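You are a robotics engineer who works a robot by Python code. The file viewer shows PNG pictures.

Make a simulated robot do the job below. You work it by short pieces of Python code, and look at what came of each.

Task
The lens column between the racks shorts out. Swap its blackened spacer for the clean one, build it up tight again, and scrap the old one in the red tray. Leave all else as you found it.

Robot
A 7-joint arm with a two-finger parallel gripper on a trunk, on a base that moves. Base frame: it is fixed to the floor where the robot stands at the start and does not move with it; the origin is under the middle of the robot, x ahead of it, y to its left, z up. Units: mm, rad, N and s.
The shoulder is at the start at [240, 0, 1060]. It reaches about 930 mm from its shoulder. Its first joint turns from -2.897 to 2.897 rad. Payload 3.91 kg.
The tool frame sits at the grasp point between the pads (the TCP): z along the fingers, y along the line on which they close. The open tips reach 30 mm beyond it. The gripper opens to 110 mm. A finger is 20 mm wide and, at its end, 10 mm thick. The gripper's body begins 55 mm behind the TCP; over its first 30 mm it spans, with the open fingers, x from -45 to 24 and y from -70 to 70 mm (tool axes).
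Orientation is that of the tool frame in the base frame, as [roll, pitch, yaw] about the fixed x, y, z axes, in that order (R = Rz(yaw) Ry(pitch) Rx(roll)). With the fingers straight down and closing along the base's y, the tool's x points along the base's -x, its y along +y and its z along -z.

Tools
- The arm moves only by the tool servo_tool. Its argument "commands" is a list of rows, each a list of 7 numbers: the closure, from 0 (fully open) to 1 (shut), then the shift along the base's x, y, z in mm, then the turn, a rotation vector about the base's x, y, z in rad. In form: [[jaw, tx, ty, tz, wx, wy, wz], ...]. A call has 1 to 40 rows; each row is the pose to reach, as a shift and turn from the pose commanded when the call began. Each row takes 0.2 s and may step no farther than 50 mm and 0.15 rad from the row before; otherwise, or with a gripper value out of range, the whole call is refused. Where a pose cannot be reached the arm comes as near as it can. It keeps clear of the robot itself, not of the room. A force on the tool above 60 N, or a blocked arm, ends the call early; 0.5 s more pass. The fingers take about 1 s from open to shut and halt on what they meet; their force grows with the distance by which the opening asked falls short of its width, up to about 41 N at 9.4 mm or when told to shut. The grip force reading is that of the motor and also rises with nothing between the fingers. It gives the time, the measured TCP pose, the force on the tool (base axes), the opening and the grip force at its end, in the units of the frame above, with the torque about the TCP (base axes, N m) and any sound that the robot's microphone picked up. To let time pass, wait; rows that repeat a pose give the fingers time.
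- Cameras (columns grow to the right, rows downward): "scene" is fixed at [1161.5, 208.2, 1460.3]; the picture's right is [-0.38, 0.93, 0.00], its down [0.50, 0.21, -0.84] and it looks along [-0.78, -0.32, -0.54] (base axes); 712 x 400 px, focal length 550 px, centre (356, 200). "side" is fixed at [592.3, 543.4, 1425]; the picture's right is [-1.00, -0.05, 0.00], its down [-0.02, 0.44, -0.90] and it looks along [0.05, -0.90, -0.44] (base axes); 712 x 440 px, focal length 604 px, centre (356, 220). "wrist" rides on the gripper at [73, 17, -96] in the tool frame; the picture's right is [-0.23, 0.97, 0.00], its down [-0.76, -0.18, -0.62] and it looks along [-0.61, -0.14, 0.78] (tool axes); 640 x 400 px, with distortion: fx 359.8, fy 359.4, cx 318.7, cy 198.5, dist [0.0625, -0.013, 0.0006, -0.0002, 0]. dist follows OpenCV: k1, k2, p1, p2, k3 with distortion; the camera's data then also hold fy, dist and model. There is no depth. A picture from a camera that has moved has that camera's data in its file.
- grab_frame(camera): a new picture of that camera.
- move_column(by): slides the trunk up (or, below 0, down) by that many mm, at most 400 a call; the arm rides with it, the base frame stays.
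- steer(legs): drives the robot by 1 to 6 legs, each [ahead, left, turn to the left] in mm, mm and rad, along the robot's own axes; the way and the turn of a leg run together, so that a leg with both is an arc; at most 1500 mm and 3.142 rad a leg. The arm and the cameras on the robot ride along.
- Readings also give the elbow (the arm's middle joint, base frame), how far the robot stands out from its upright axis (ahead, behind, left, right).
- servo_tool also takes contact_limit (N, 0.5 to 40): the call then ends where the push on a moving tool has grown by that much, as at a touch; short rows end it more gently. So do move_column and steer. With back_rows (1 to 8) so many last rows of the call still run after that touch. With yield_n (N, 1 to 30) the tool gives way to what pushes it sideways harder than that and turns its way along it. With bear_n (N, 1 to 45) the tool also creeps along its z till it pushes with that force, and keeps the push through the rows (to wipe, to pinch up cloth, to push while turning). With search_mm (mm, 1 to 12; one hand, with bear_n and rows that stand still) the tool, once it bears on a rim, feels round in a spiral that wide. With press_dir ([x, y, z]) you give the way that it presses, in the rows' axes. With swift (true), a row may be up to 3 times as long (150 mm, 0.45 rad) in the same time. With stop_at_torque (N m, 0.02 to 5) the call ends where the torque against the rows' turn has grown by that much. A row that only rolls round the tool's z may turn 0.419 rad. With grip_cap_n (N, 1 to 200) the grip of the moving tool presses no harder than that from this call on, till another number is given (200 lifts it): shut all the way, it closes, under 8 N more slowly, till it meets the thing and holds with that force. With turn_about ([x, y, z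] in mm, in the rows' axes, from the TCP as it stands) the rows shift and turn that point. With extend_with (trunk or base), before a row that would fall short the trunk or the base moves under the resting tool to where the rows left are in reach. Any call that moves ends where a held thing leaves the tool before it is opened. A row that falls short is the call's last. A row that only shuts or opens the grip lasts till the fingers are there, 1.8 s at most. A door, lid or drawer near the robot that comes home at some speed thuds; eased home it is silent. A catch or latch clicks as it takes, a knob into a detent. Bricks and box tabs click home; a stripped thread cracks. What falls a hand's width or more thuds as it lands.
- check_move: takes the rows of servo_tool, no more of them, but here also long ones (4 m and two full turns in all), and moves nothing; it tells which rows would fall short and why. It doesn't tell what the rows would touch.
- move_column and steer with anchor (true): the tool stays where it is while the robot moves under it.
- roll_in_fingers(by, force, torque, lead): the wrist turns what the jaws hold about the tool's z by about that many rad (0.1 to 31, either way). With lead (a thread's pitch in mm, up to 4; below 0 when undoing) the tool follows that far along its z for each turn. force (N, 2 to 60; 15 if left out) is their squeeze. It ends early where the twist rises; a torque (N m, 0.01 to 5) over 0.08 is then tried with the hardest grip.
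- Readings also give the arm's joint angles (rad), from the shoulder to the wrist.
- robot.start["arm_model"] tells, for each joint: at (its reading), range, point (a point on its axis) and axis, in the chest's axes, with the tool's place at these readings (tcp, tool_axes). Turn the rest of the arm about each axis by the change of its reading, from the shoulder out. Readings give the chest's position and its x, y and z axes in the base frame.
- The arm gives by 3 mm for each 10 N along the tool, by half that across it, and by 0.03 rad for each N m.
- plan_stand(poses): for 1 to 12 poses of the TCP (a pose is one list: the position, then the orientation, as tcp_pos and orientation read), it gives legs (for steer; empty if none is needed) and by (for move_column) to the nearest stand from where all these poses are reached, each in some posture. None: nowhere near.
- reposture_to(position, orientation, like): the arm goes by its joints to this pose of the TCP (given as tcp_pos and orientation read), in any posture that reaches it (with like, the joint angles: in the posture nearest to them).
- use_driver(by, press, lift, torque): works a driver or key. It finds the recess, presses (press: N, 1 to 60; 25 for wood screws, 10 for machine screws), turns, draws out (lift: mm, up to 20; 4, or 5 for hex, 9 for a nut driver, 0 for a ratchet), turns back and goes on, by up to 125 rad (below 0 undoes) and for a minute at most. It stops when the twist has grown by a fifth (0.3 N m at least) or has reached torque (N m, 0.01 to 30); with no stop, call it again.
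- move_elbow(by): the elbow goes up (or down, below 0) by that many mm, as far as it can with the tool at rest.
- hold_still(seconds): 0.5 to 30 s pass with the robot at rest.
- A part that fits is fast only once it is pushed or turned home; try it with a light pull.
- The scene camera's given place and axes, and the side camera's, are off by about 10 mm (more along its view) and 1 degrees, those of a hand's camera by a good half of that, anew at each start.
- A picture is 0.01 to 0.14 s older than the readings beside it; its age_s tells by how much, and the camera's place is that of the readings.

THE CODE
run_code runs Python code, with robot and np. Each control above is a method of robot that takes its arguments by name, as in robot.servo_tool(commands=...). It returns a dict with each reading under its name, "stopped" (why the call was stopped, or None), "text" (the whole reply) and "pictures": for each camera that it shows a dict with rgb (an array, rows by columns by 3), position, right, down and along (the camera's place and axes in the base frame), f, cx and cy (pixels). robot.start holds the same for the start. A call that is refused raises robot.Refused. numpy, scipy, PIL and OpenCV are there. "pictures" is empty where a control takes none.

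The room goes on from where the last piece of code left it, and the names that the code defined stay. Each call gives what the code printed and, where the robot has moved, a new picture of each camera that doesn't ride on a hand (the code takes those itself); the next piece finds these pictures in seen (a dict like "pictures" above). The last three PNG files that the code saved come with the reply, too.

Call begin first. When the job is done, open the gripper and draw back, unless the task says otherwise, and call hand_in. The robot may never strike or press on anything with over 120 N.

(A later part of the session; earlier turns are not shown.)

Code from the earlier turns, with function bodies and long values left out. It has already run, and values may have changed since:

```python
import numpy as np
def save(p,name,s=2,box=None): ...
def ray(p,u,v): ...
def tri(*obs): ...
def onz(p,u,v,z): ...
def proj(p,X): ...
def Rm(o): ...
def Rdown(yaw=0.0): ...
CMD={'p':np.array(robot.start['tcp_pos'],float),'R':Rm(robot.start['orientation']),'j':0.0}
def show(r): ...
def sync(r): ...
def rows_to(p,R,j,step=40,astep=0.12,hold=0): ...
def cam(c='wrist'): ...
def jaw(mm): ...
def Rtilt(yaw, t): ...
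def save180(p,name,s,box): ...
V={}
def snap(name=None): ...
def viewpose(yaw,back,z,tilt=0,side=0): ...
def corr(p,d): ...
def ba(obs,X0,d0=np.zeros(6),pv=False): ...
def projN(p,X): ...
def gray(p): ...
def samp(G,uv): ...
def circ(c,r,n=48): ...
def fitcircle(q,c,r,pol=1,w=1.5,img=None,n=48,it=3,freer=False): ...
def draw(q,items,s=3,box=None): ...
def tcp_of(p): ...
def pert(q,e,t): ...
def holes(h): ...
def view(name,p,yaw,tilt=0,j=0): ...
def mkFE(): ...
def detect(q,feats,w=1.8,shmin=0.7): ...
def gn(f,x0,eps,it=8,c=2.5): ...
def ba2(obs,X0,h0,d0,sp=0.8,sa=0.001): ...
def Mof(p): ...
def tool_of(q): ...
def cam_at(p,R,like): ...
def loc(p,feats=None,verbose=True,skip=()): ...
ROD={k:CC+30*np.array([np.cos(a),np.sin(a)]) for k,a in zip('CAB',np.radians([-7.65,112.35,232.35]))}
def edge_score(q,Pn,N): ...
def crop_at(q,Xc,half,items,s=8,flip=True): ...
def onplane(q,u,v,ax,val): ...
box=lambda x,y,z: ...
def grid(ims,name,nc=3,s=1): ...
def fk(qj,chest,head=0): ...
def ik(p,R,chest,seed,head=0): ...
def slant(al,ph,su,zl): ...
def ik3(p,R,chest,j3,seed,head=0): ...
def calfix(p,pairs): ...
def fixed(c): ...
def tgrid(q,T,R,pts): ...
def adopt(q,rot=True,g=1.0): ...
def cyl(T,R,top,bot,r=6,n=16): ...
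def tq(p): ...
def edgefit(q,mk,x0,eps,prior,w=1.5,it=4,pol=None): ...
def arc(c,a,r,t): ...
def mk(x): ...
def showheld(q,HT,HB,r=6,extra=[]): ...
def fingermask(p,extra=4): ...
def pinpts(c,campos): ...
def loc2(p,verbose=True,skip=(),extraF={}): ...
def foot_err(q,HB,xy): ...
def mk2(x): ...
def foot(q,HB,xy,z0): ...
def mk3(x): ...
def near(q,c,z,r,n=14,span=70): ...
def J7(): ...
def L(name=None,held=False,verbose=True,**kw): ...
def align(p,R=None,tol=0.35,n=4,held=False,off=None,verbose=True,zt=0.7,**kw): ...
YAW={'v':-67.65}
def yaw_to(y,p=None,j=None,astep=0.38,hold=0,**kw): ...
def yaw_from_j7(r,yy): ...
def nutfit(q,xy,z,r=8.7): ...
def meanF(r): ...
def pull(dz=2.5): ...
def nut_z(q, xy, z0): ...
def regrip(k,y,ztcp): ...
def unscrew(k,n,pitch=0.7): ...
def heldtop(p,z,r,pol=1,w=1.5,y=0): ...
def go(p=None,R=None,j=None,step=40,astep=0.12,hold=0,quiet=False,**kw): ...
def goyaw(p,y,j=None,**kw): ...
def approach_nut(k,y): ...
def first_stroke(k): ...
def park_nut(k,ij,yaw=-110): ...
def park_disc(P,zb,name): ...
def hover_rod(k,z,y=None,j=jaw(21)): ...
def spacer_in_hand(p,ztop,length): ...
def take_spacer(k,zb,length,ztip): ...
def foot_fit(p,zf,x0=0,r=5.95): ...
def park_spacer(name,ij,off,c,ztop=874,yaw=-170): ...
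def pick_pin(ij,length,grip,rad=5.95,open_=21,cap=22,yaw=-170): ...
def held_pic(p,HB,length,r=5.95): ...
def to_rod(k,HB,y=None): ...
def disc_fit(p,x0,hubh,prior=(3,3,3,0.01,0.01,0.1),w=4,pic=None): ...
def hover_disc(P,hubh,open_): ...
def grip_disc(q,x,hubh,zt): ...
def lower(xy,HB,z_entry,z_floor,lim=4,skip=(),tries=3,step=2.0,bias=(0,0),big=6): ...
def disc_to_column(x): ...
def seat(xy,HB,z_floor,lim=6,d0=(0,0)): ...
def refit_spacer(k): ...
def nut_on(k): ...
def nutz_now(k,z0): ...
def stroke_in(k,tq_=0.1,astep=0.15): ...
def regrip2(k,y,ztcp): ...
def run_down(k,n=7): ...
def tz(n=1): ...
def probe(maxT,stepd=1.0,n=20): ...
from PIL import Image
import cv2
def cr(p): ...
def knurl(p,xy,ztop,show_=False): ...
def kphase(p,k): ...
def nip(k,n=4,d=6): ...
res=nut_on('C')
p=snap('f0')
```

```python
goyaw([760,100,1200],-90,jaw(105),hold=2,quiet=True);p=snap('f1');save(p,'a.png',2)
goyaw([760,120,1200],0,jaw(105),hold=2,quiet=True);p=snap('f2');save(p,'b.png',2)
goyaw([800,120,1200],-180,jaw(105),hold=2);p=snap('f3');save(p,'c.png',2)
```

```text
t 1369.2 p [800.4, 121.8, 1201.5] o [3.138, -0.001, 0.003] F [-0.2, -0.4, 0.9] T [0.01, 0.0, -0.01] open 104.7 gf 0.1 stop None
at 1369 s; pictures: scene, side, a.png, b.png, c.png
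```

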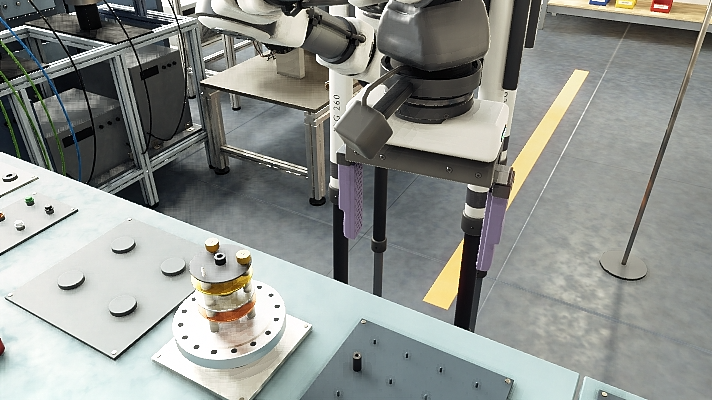

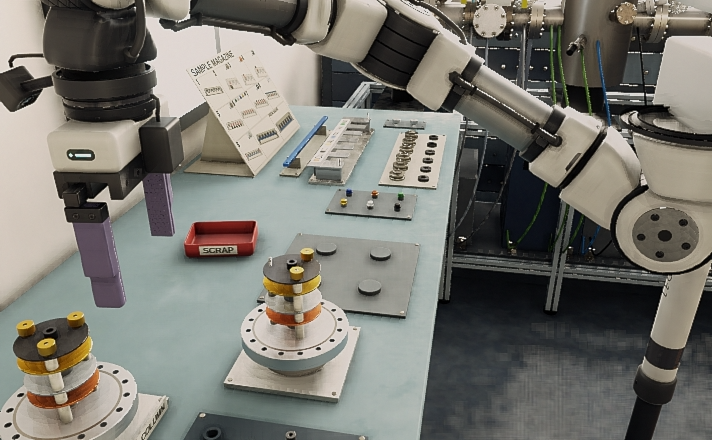

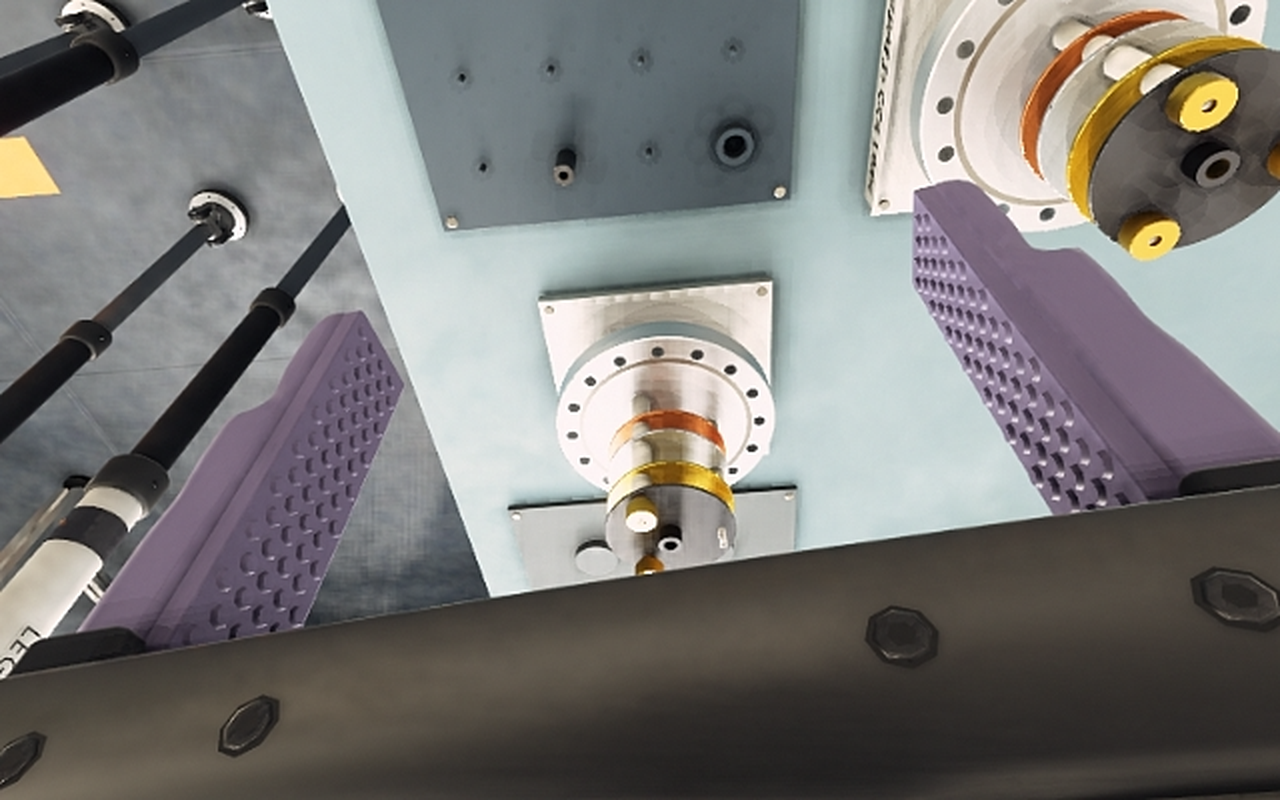

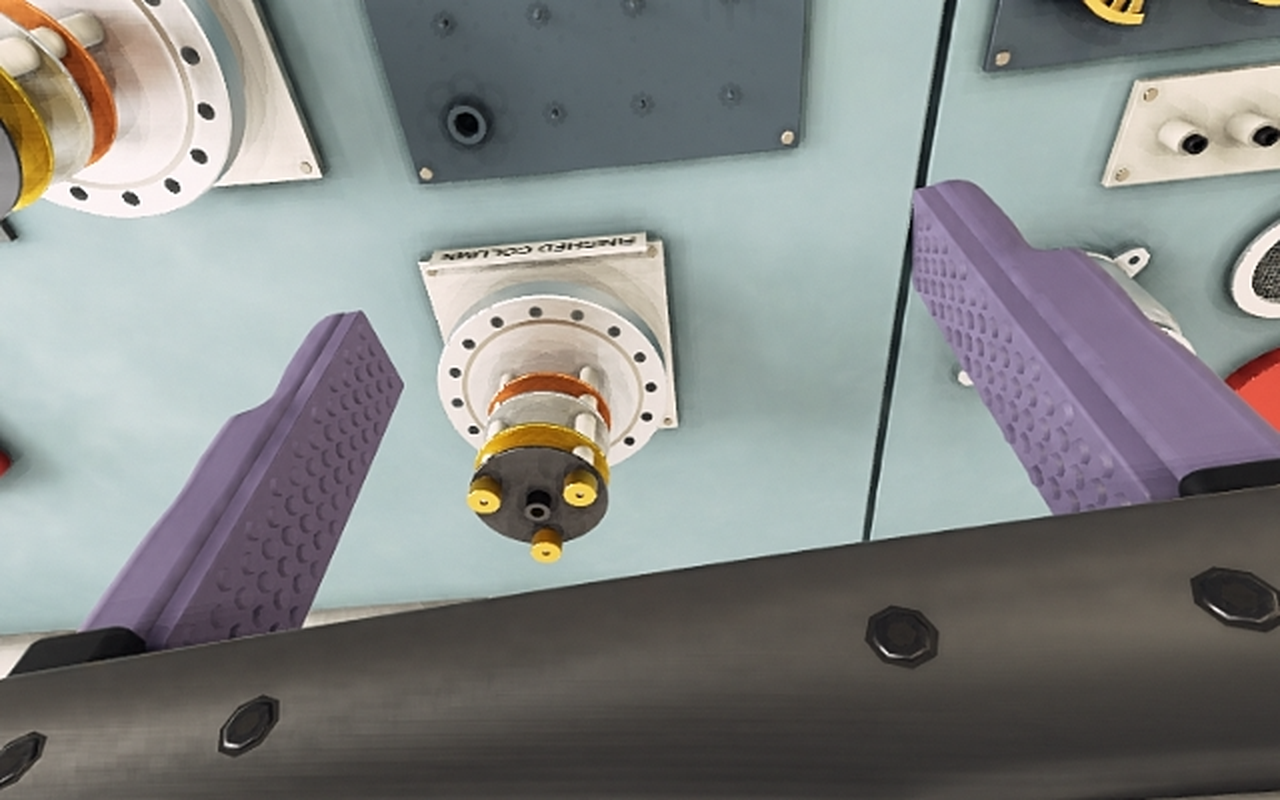

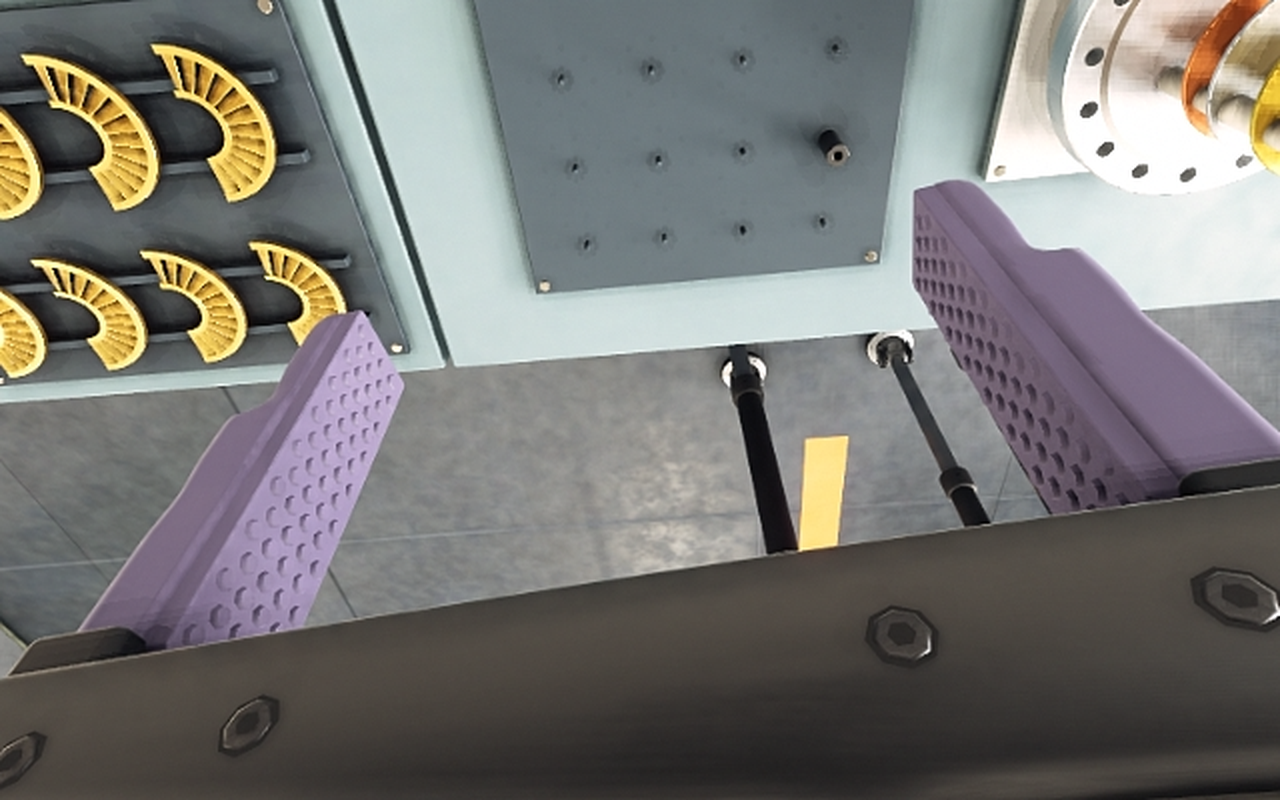

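```python
S0=robot.start['pictures']
for c,f in(('scene','a.png'),('side','b.png')):
    a=np.mean([robot.grab_frame(camera=c)['pictures'][c]['rgb'].astype(float) for i in range(3)],0);b=S0[c]['rgb'].astype(float)
    d=np.abs(cv2.GaussianBlur(a*b.mean()/a.mean()-b,(0,0),0.8)).max(2)
    im=np.vstack([a,np.repeat((d*5).clip(0,255)[...,None],3,2)]).astype(np.uint8)
    Image.fromarray(im).resize((im.shape[1]*2,im.shape[0]*2),Image.LANCZOS).save(f)
print(list(V.keys()))
```

```text
['w0', 'w1', 'w2', 'w3', 'w4', 'w5', 'w6', 'w7', 'c0', 'c1', 'c2', 'c3', 'c4', 'c5', 'c6', 'c7', 'c8', 't0', 't1', 't2', 't3', 't4', 't5', 'd0', 'd1', 'd2', 'd3', 'd4', 'd5', 'd6', 'd7', 'd8', 'f0', 'f14', 'f30', 'r0', 'r1', 'r2', 'r3', 'r4', 'r5', 'r6', 'r7', 'r8', 'r9', 'r10', 'g0', 'g1', 'g2', 'g3', 'g4', 'g5', 'g6', 'g7', 'g8', 'g9', 'g10', 'g11', 'n0', 'n1', 'n2', 'n3', 'n4', 'nB', 'pkB', 'nC', 'pkC', 'k0', 'k1', 'k2', 'k3', 'kPa', 'kPb', 's0', 's1', 'pksA', 'pksB', 'pksC', 'y0', 'y1', 'y2', 'yPa', 'yPb', 'pkold', 'p0', 'tr', 'h0', 'h1', 'dk', 'dc', 'yon', 'kon', 'nip0', 'nip1', 'nb', 'f1', 'f2', 'f3']
at 1369 s; pictures: a.png, b.png
```

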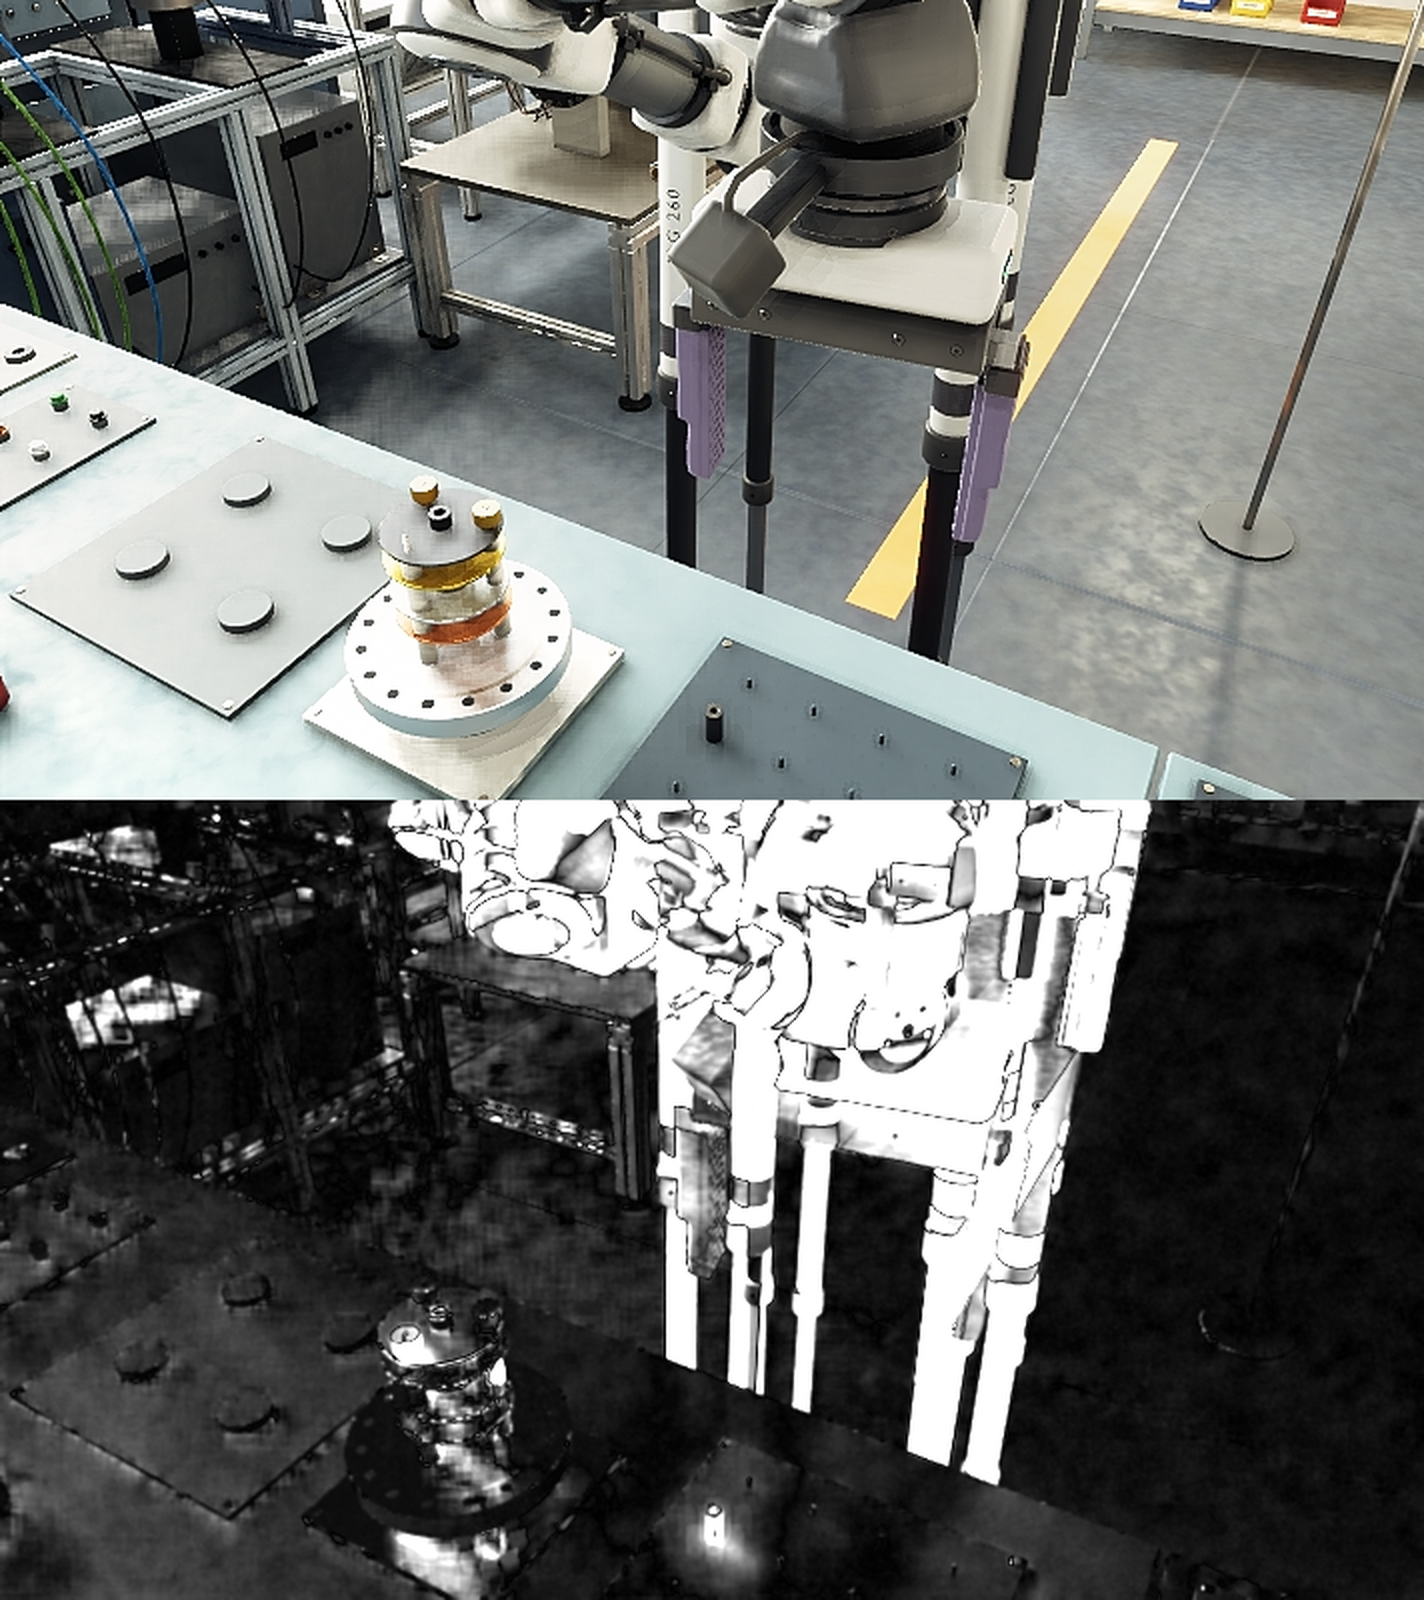

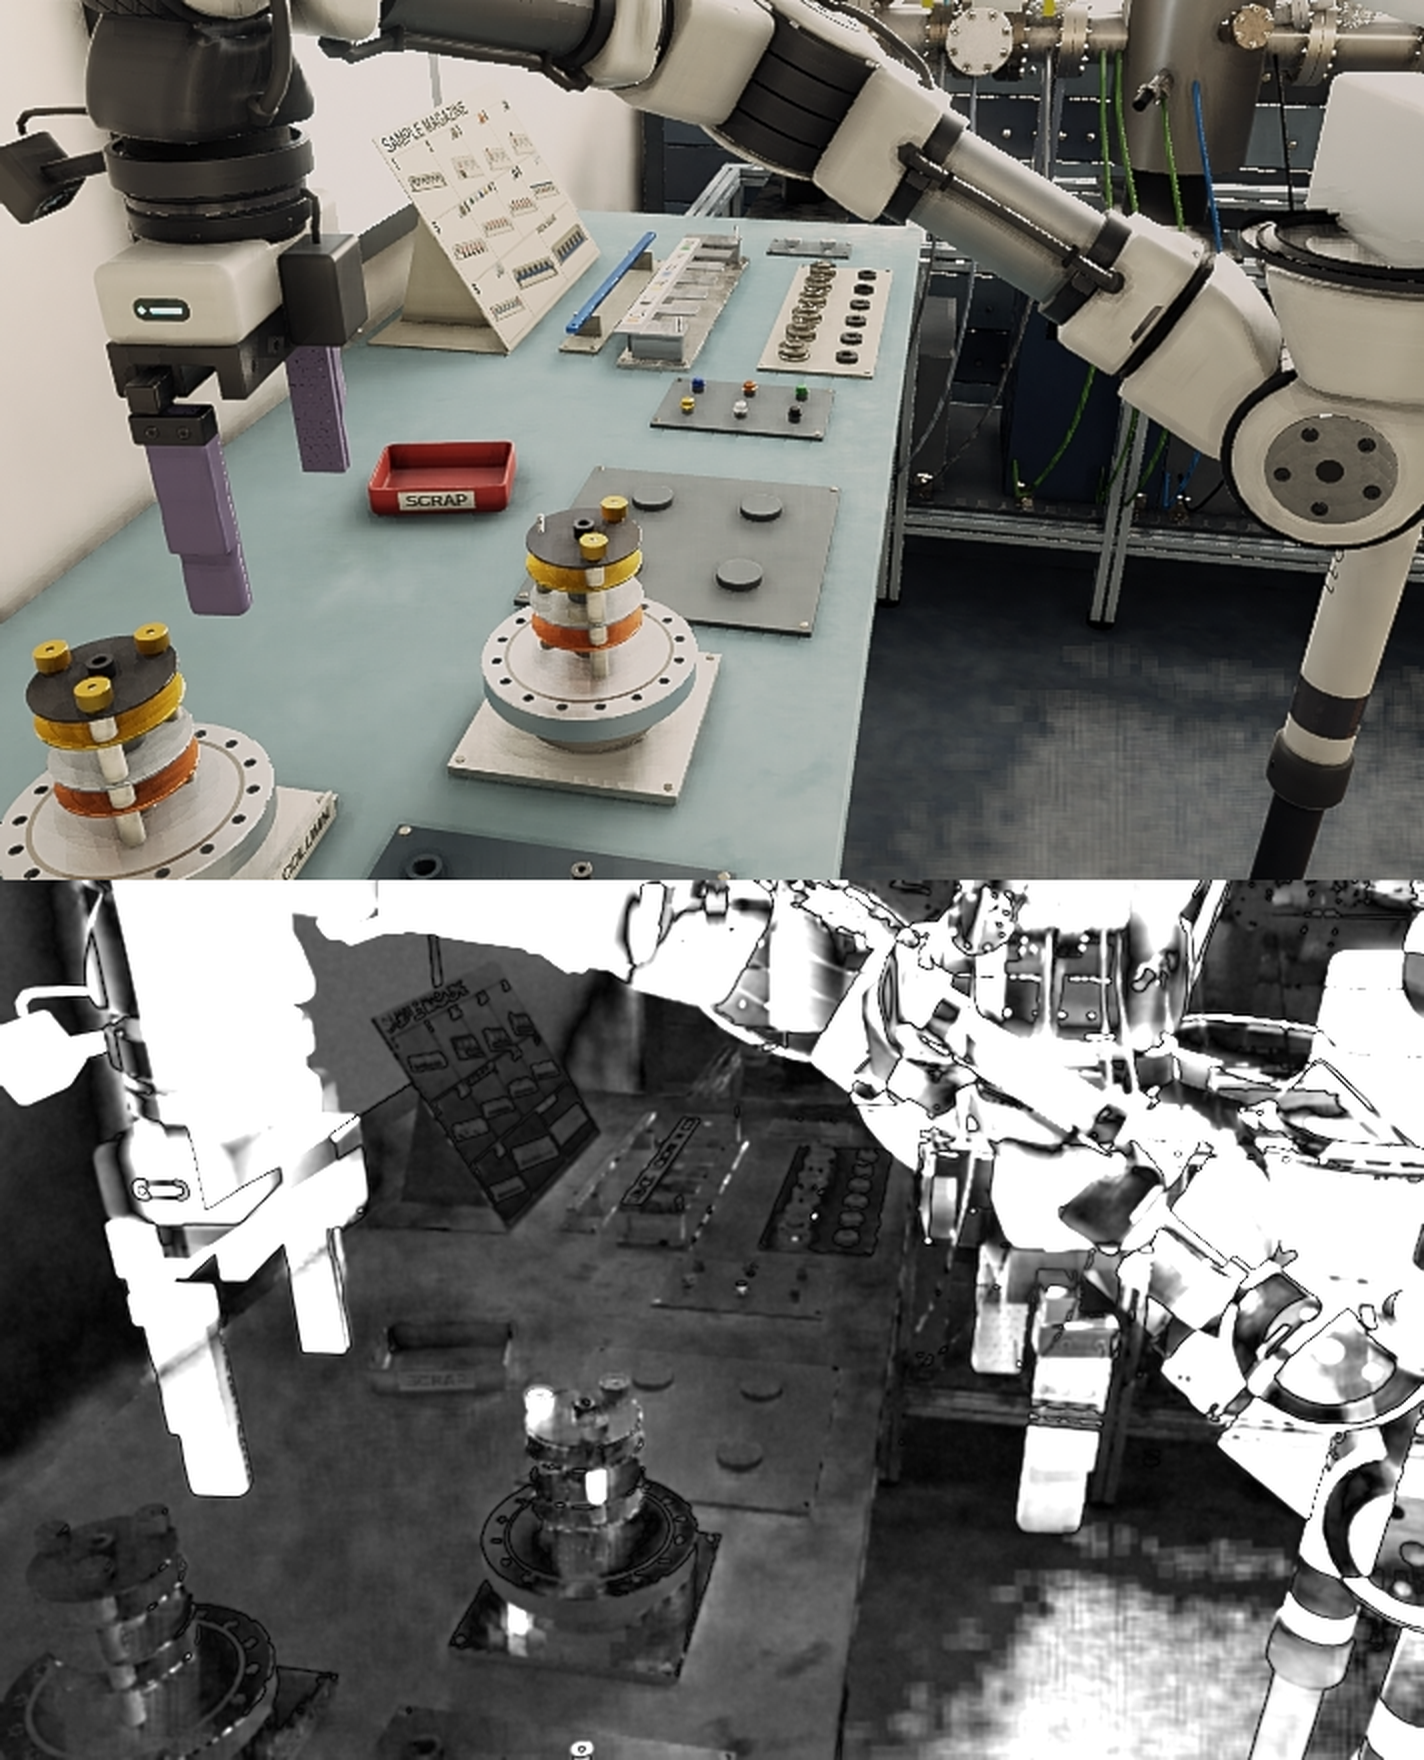

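```python
goyaw([820,120,1200],-270,jaw(108),hold=2,quiet=True);p=snap('f4');save(p,'a.png',2)
goyaw([800,260,1200],-180,jaw(108),hold=2,quiet=True);p=snap('f5')
goyaw([800,260,1200],0,jaw(108),hold=2,quiet=True);p=snap('f6');save(p,'b.png',2)
goyaw([820,260,1200],-70,jaw(108),hold=2);p=snap('f7');save(p,'c.png',2)
```

```text
t 1383.3 p [820.3, 260.3, 1199.4] o [-3.137, 0.001, 1.922] F [-0.6, 0.9, 0.1] T [0.02, 0.0, -0.03] open 107.8 gf 0.1 stop None
at 1383 s; pictures: scene, side, a.png, b.png, c.png
```

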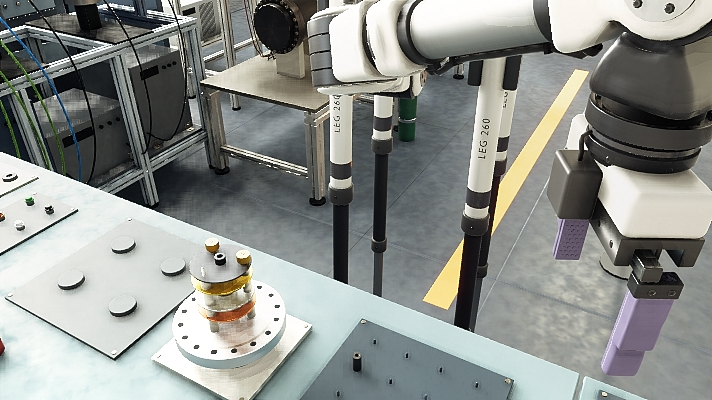

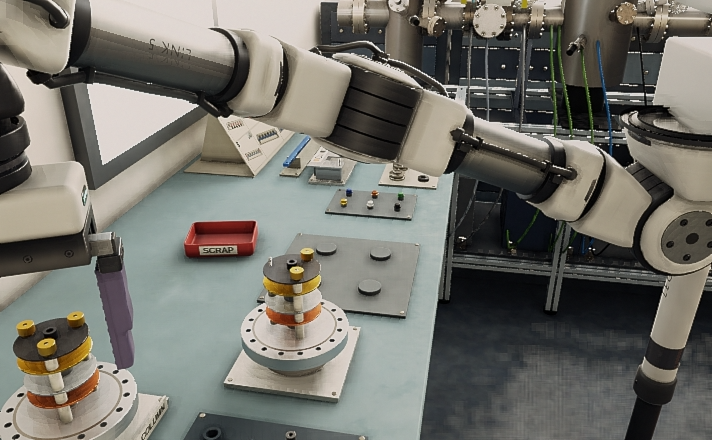

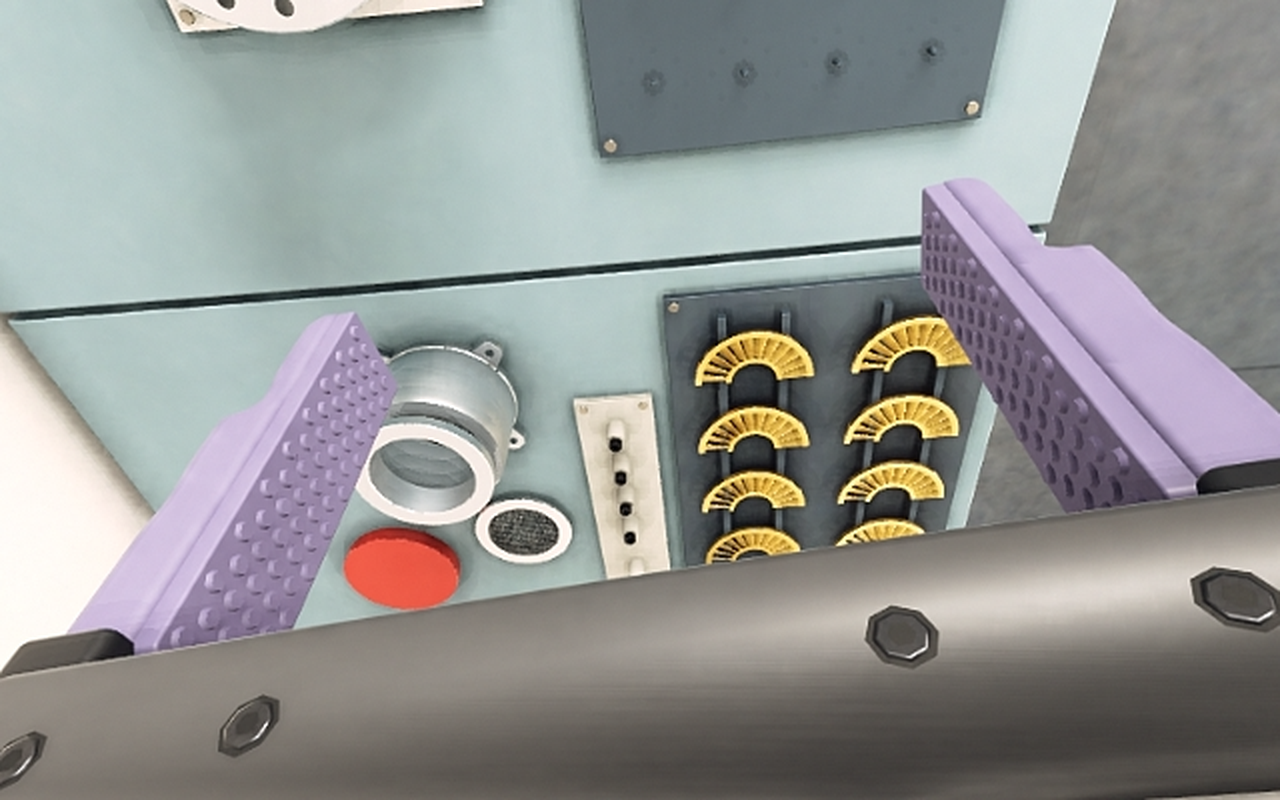

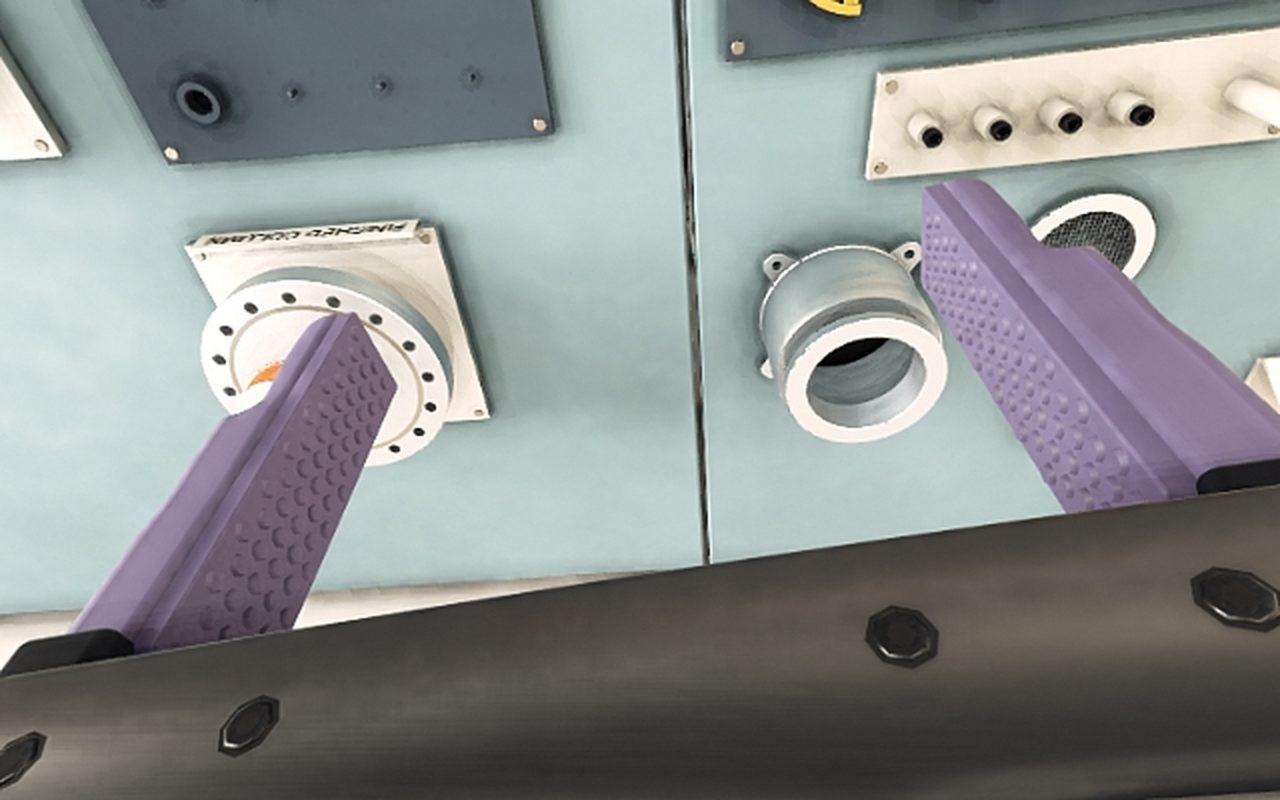

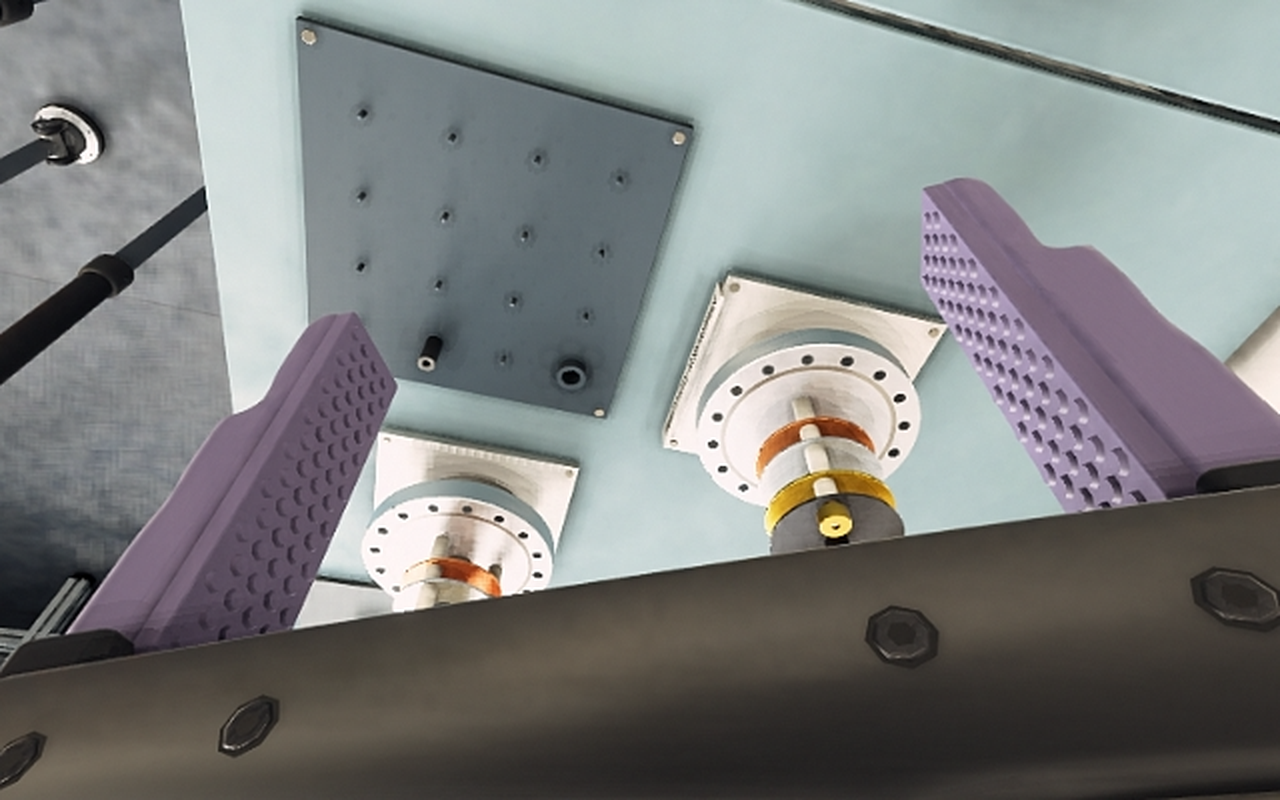

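```python
save(V['f5'],'a.png',2)
goyaw([860,-150,1220],-70,jaw(108),hold=0,quiet=True)
goyaw([900,-150,1220],0,jaw(108),hold=2);p=snap('f8');save(p,'b.png',2)
goyaw([480,150,1150],0,jaw(108),hold=2);p=snap('f9');save(p,'c.png',2)
```

```text
t 1388.8 p [901.3, -148.4, 1221.2] o [3.139, 0.0, -3.135] F [-0.7, -0.8, -0.5] T [0.0, 0.02, -0.02] open 107.8 gf 0.0 stop None
t 1392.4 p [481.7, 148.9, 1149.9] o [3.14, 0.001, -3.137] F [-0.1, 0.1, 0.4] T [-0.01, -0.01, 0.02] open 107.8 gf 0.1 stop None
at 1392 s; pictures: scene, side, a.png, b.png, c.png
```

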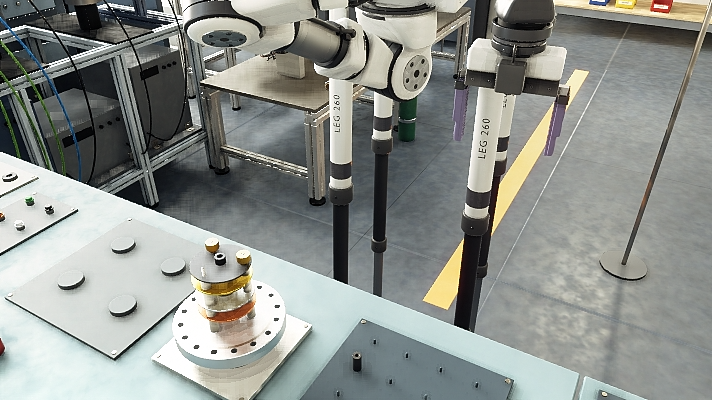

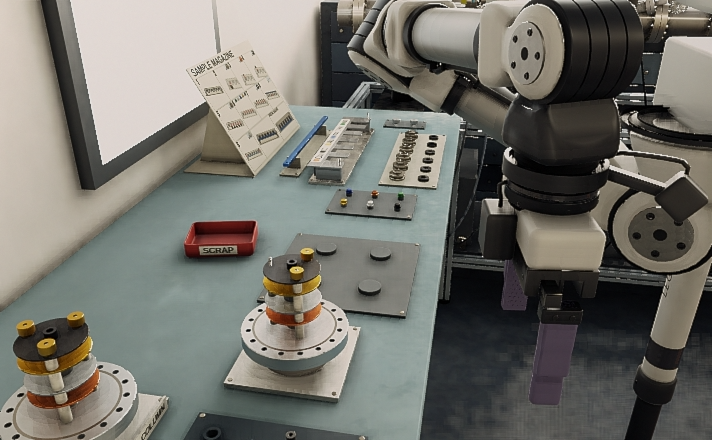

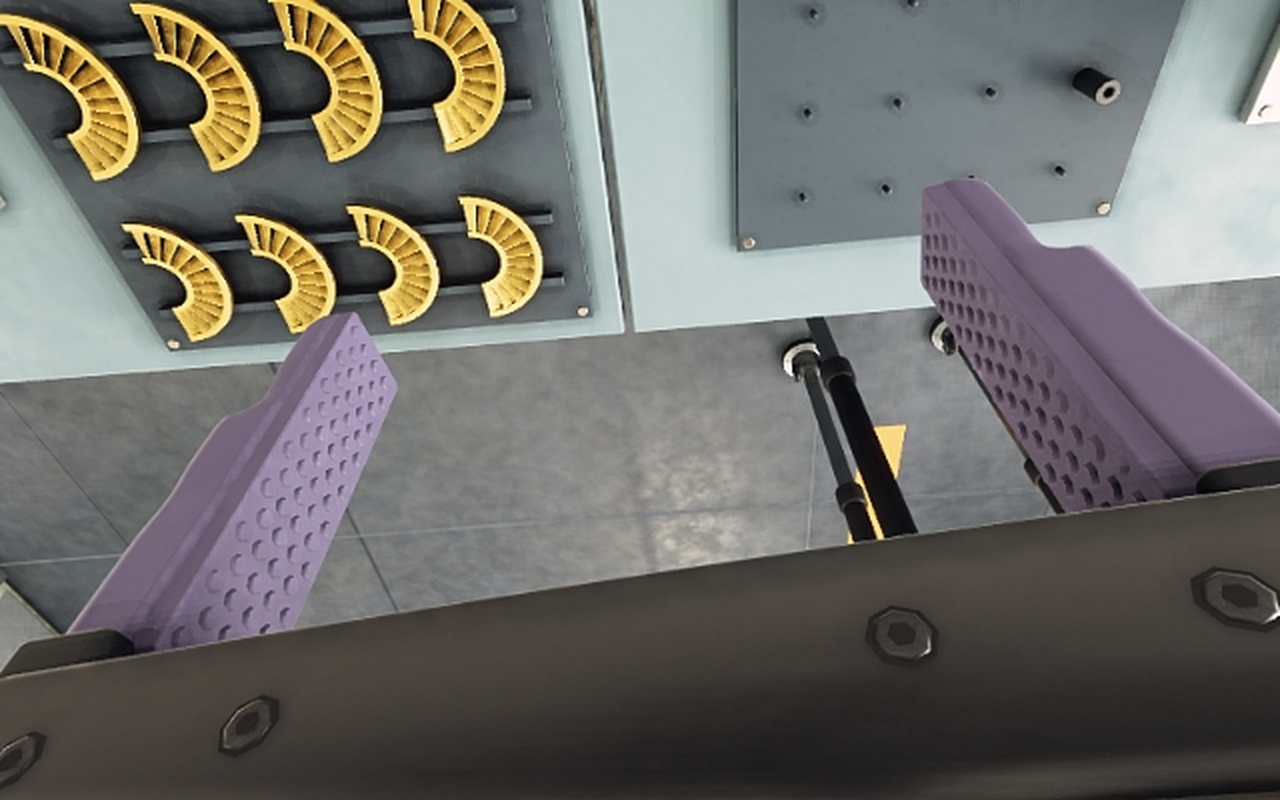

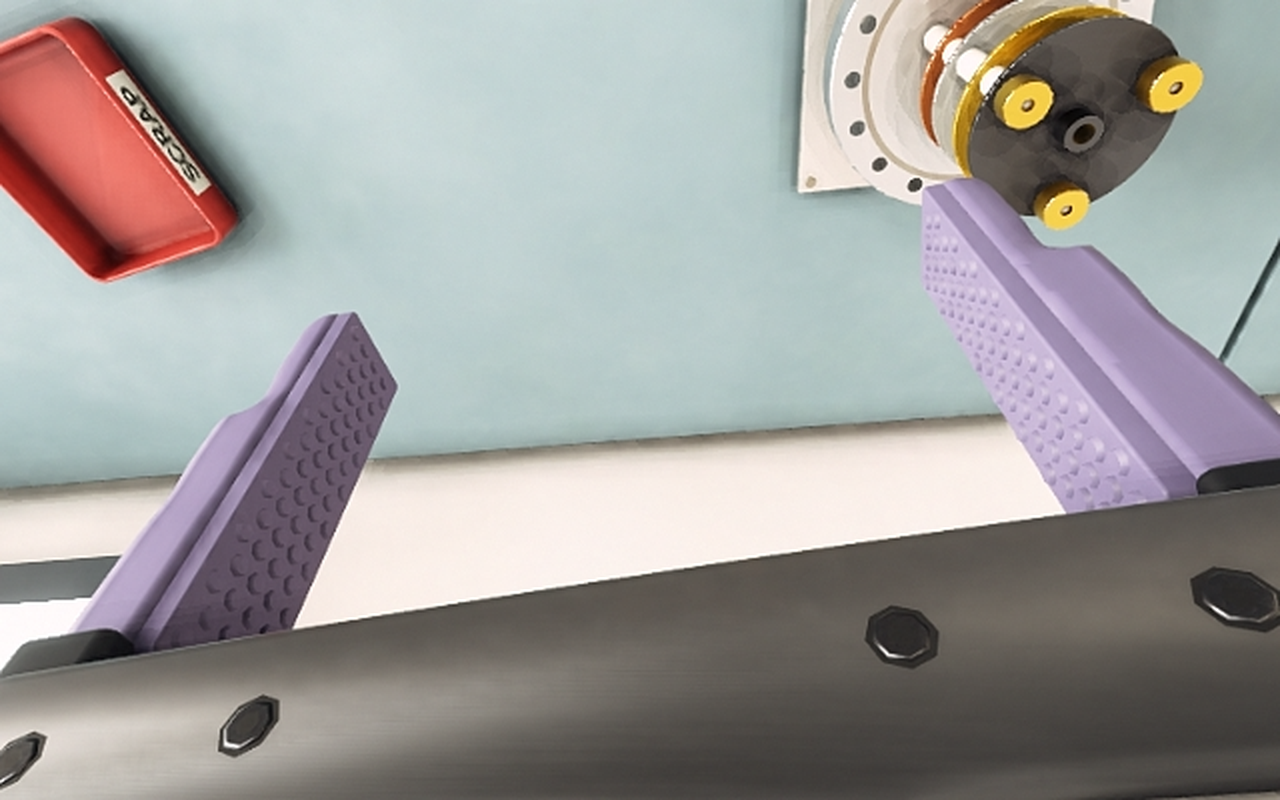

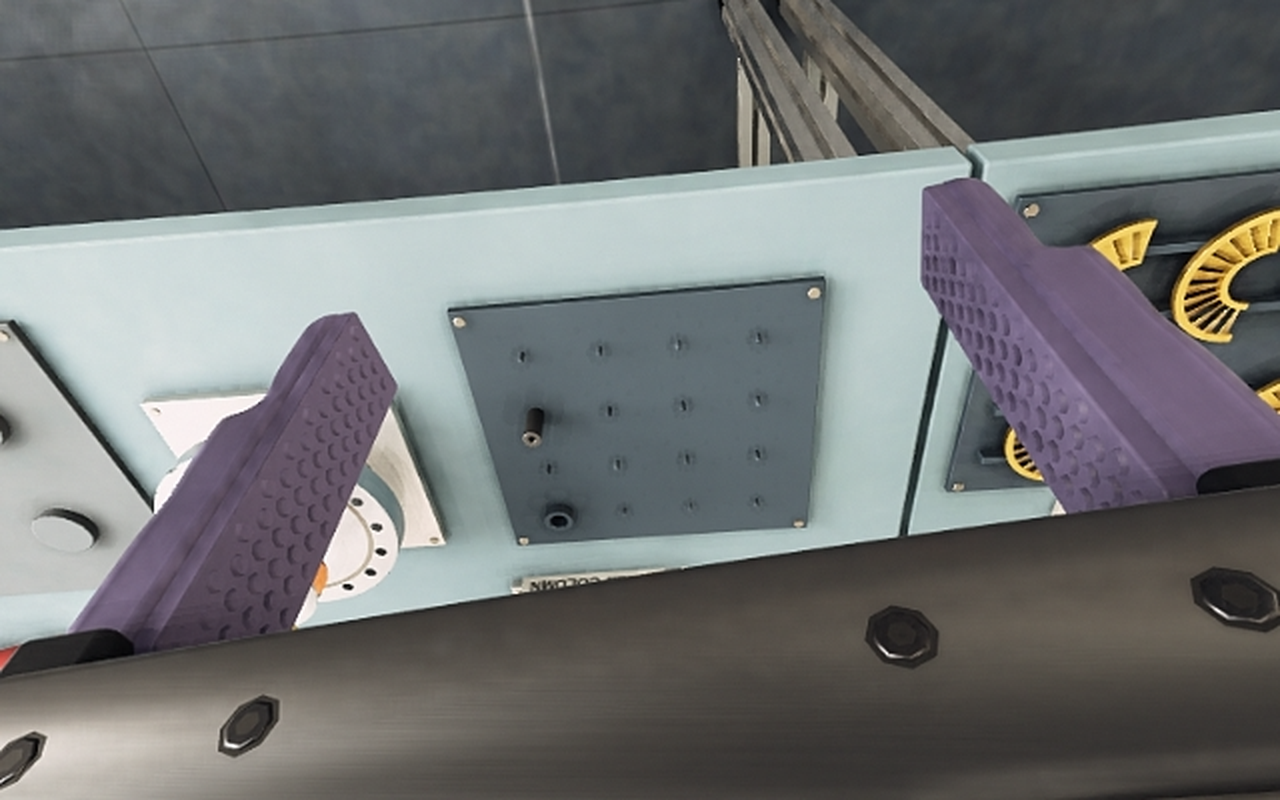

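```python
goyaw([480,150,1150],-90,hold=2,quiet=True);p=snap('f10');save(p,'a.png',2)
goyaw([500,150,1150],-180,hold=2,quiet=True);p=snap('f11');save(p,'b.png',2)
goyaw([480,150,1150],-270,hold=2);p=snap('f12');save(p,'c.png',2)
```

```text
t 1401.9 p [487.9, 148.5, 1150.1] o [3.133, 0.009, -1.206] F [0.2, -1.6, -0.1] T [-0.02, -0.04, -0.02] open 107.8 gf 0.1 stop None
OFF! clock: 1401.9
tcp_pos: [487.9, 148.5, 1150.1]
orientation: [3.133, 0.009, -1.206]
contact_force: [0.2, -1.6, -0.1]
ft_torque: [-0.02, -0.04, -0.02]
opening: 107.8
gripper_force: 0.1
joint angles: [0.599, 2.152, -1.077, 2.279, -0.82, 1.506, 3.009]
elbow: [547.9, -208.7, 1349.8]
out of reach, approached as far as the arm can: row 12 (row 12: joint 2, 7 at its end (1 is at the shoulder); short by 3.0 mm and 0.14 rad)
joints allow a turn about the tool's z of: [0.0, -6.283]
trunk travel left (down, up): [-656.0, 26.0]
robot x, y, heading: [49.9, -68.6, -0.007]
stands out: [572.0, 340.0, 340.0, 340.0]
chest position: [190.5, -68.0, 1139.9]
chest axes: [[1.0, -0.0057, 0.0003], [0.0057, 1.0, -0.0001], [-0.0003, 0.0001, 1.0]]
NOTE ['out of reach, approached as far as the arm can: row 12 (row 12: joint 2, 7 at its end (1 is at the shoulder); short by 3.0 mm and 0.14 rad)']
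at 1402 s; pictures: scene, side, a.png, b.png, c.png
```

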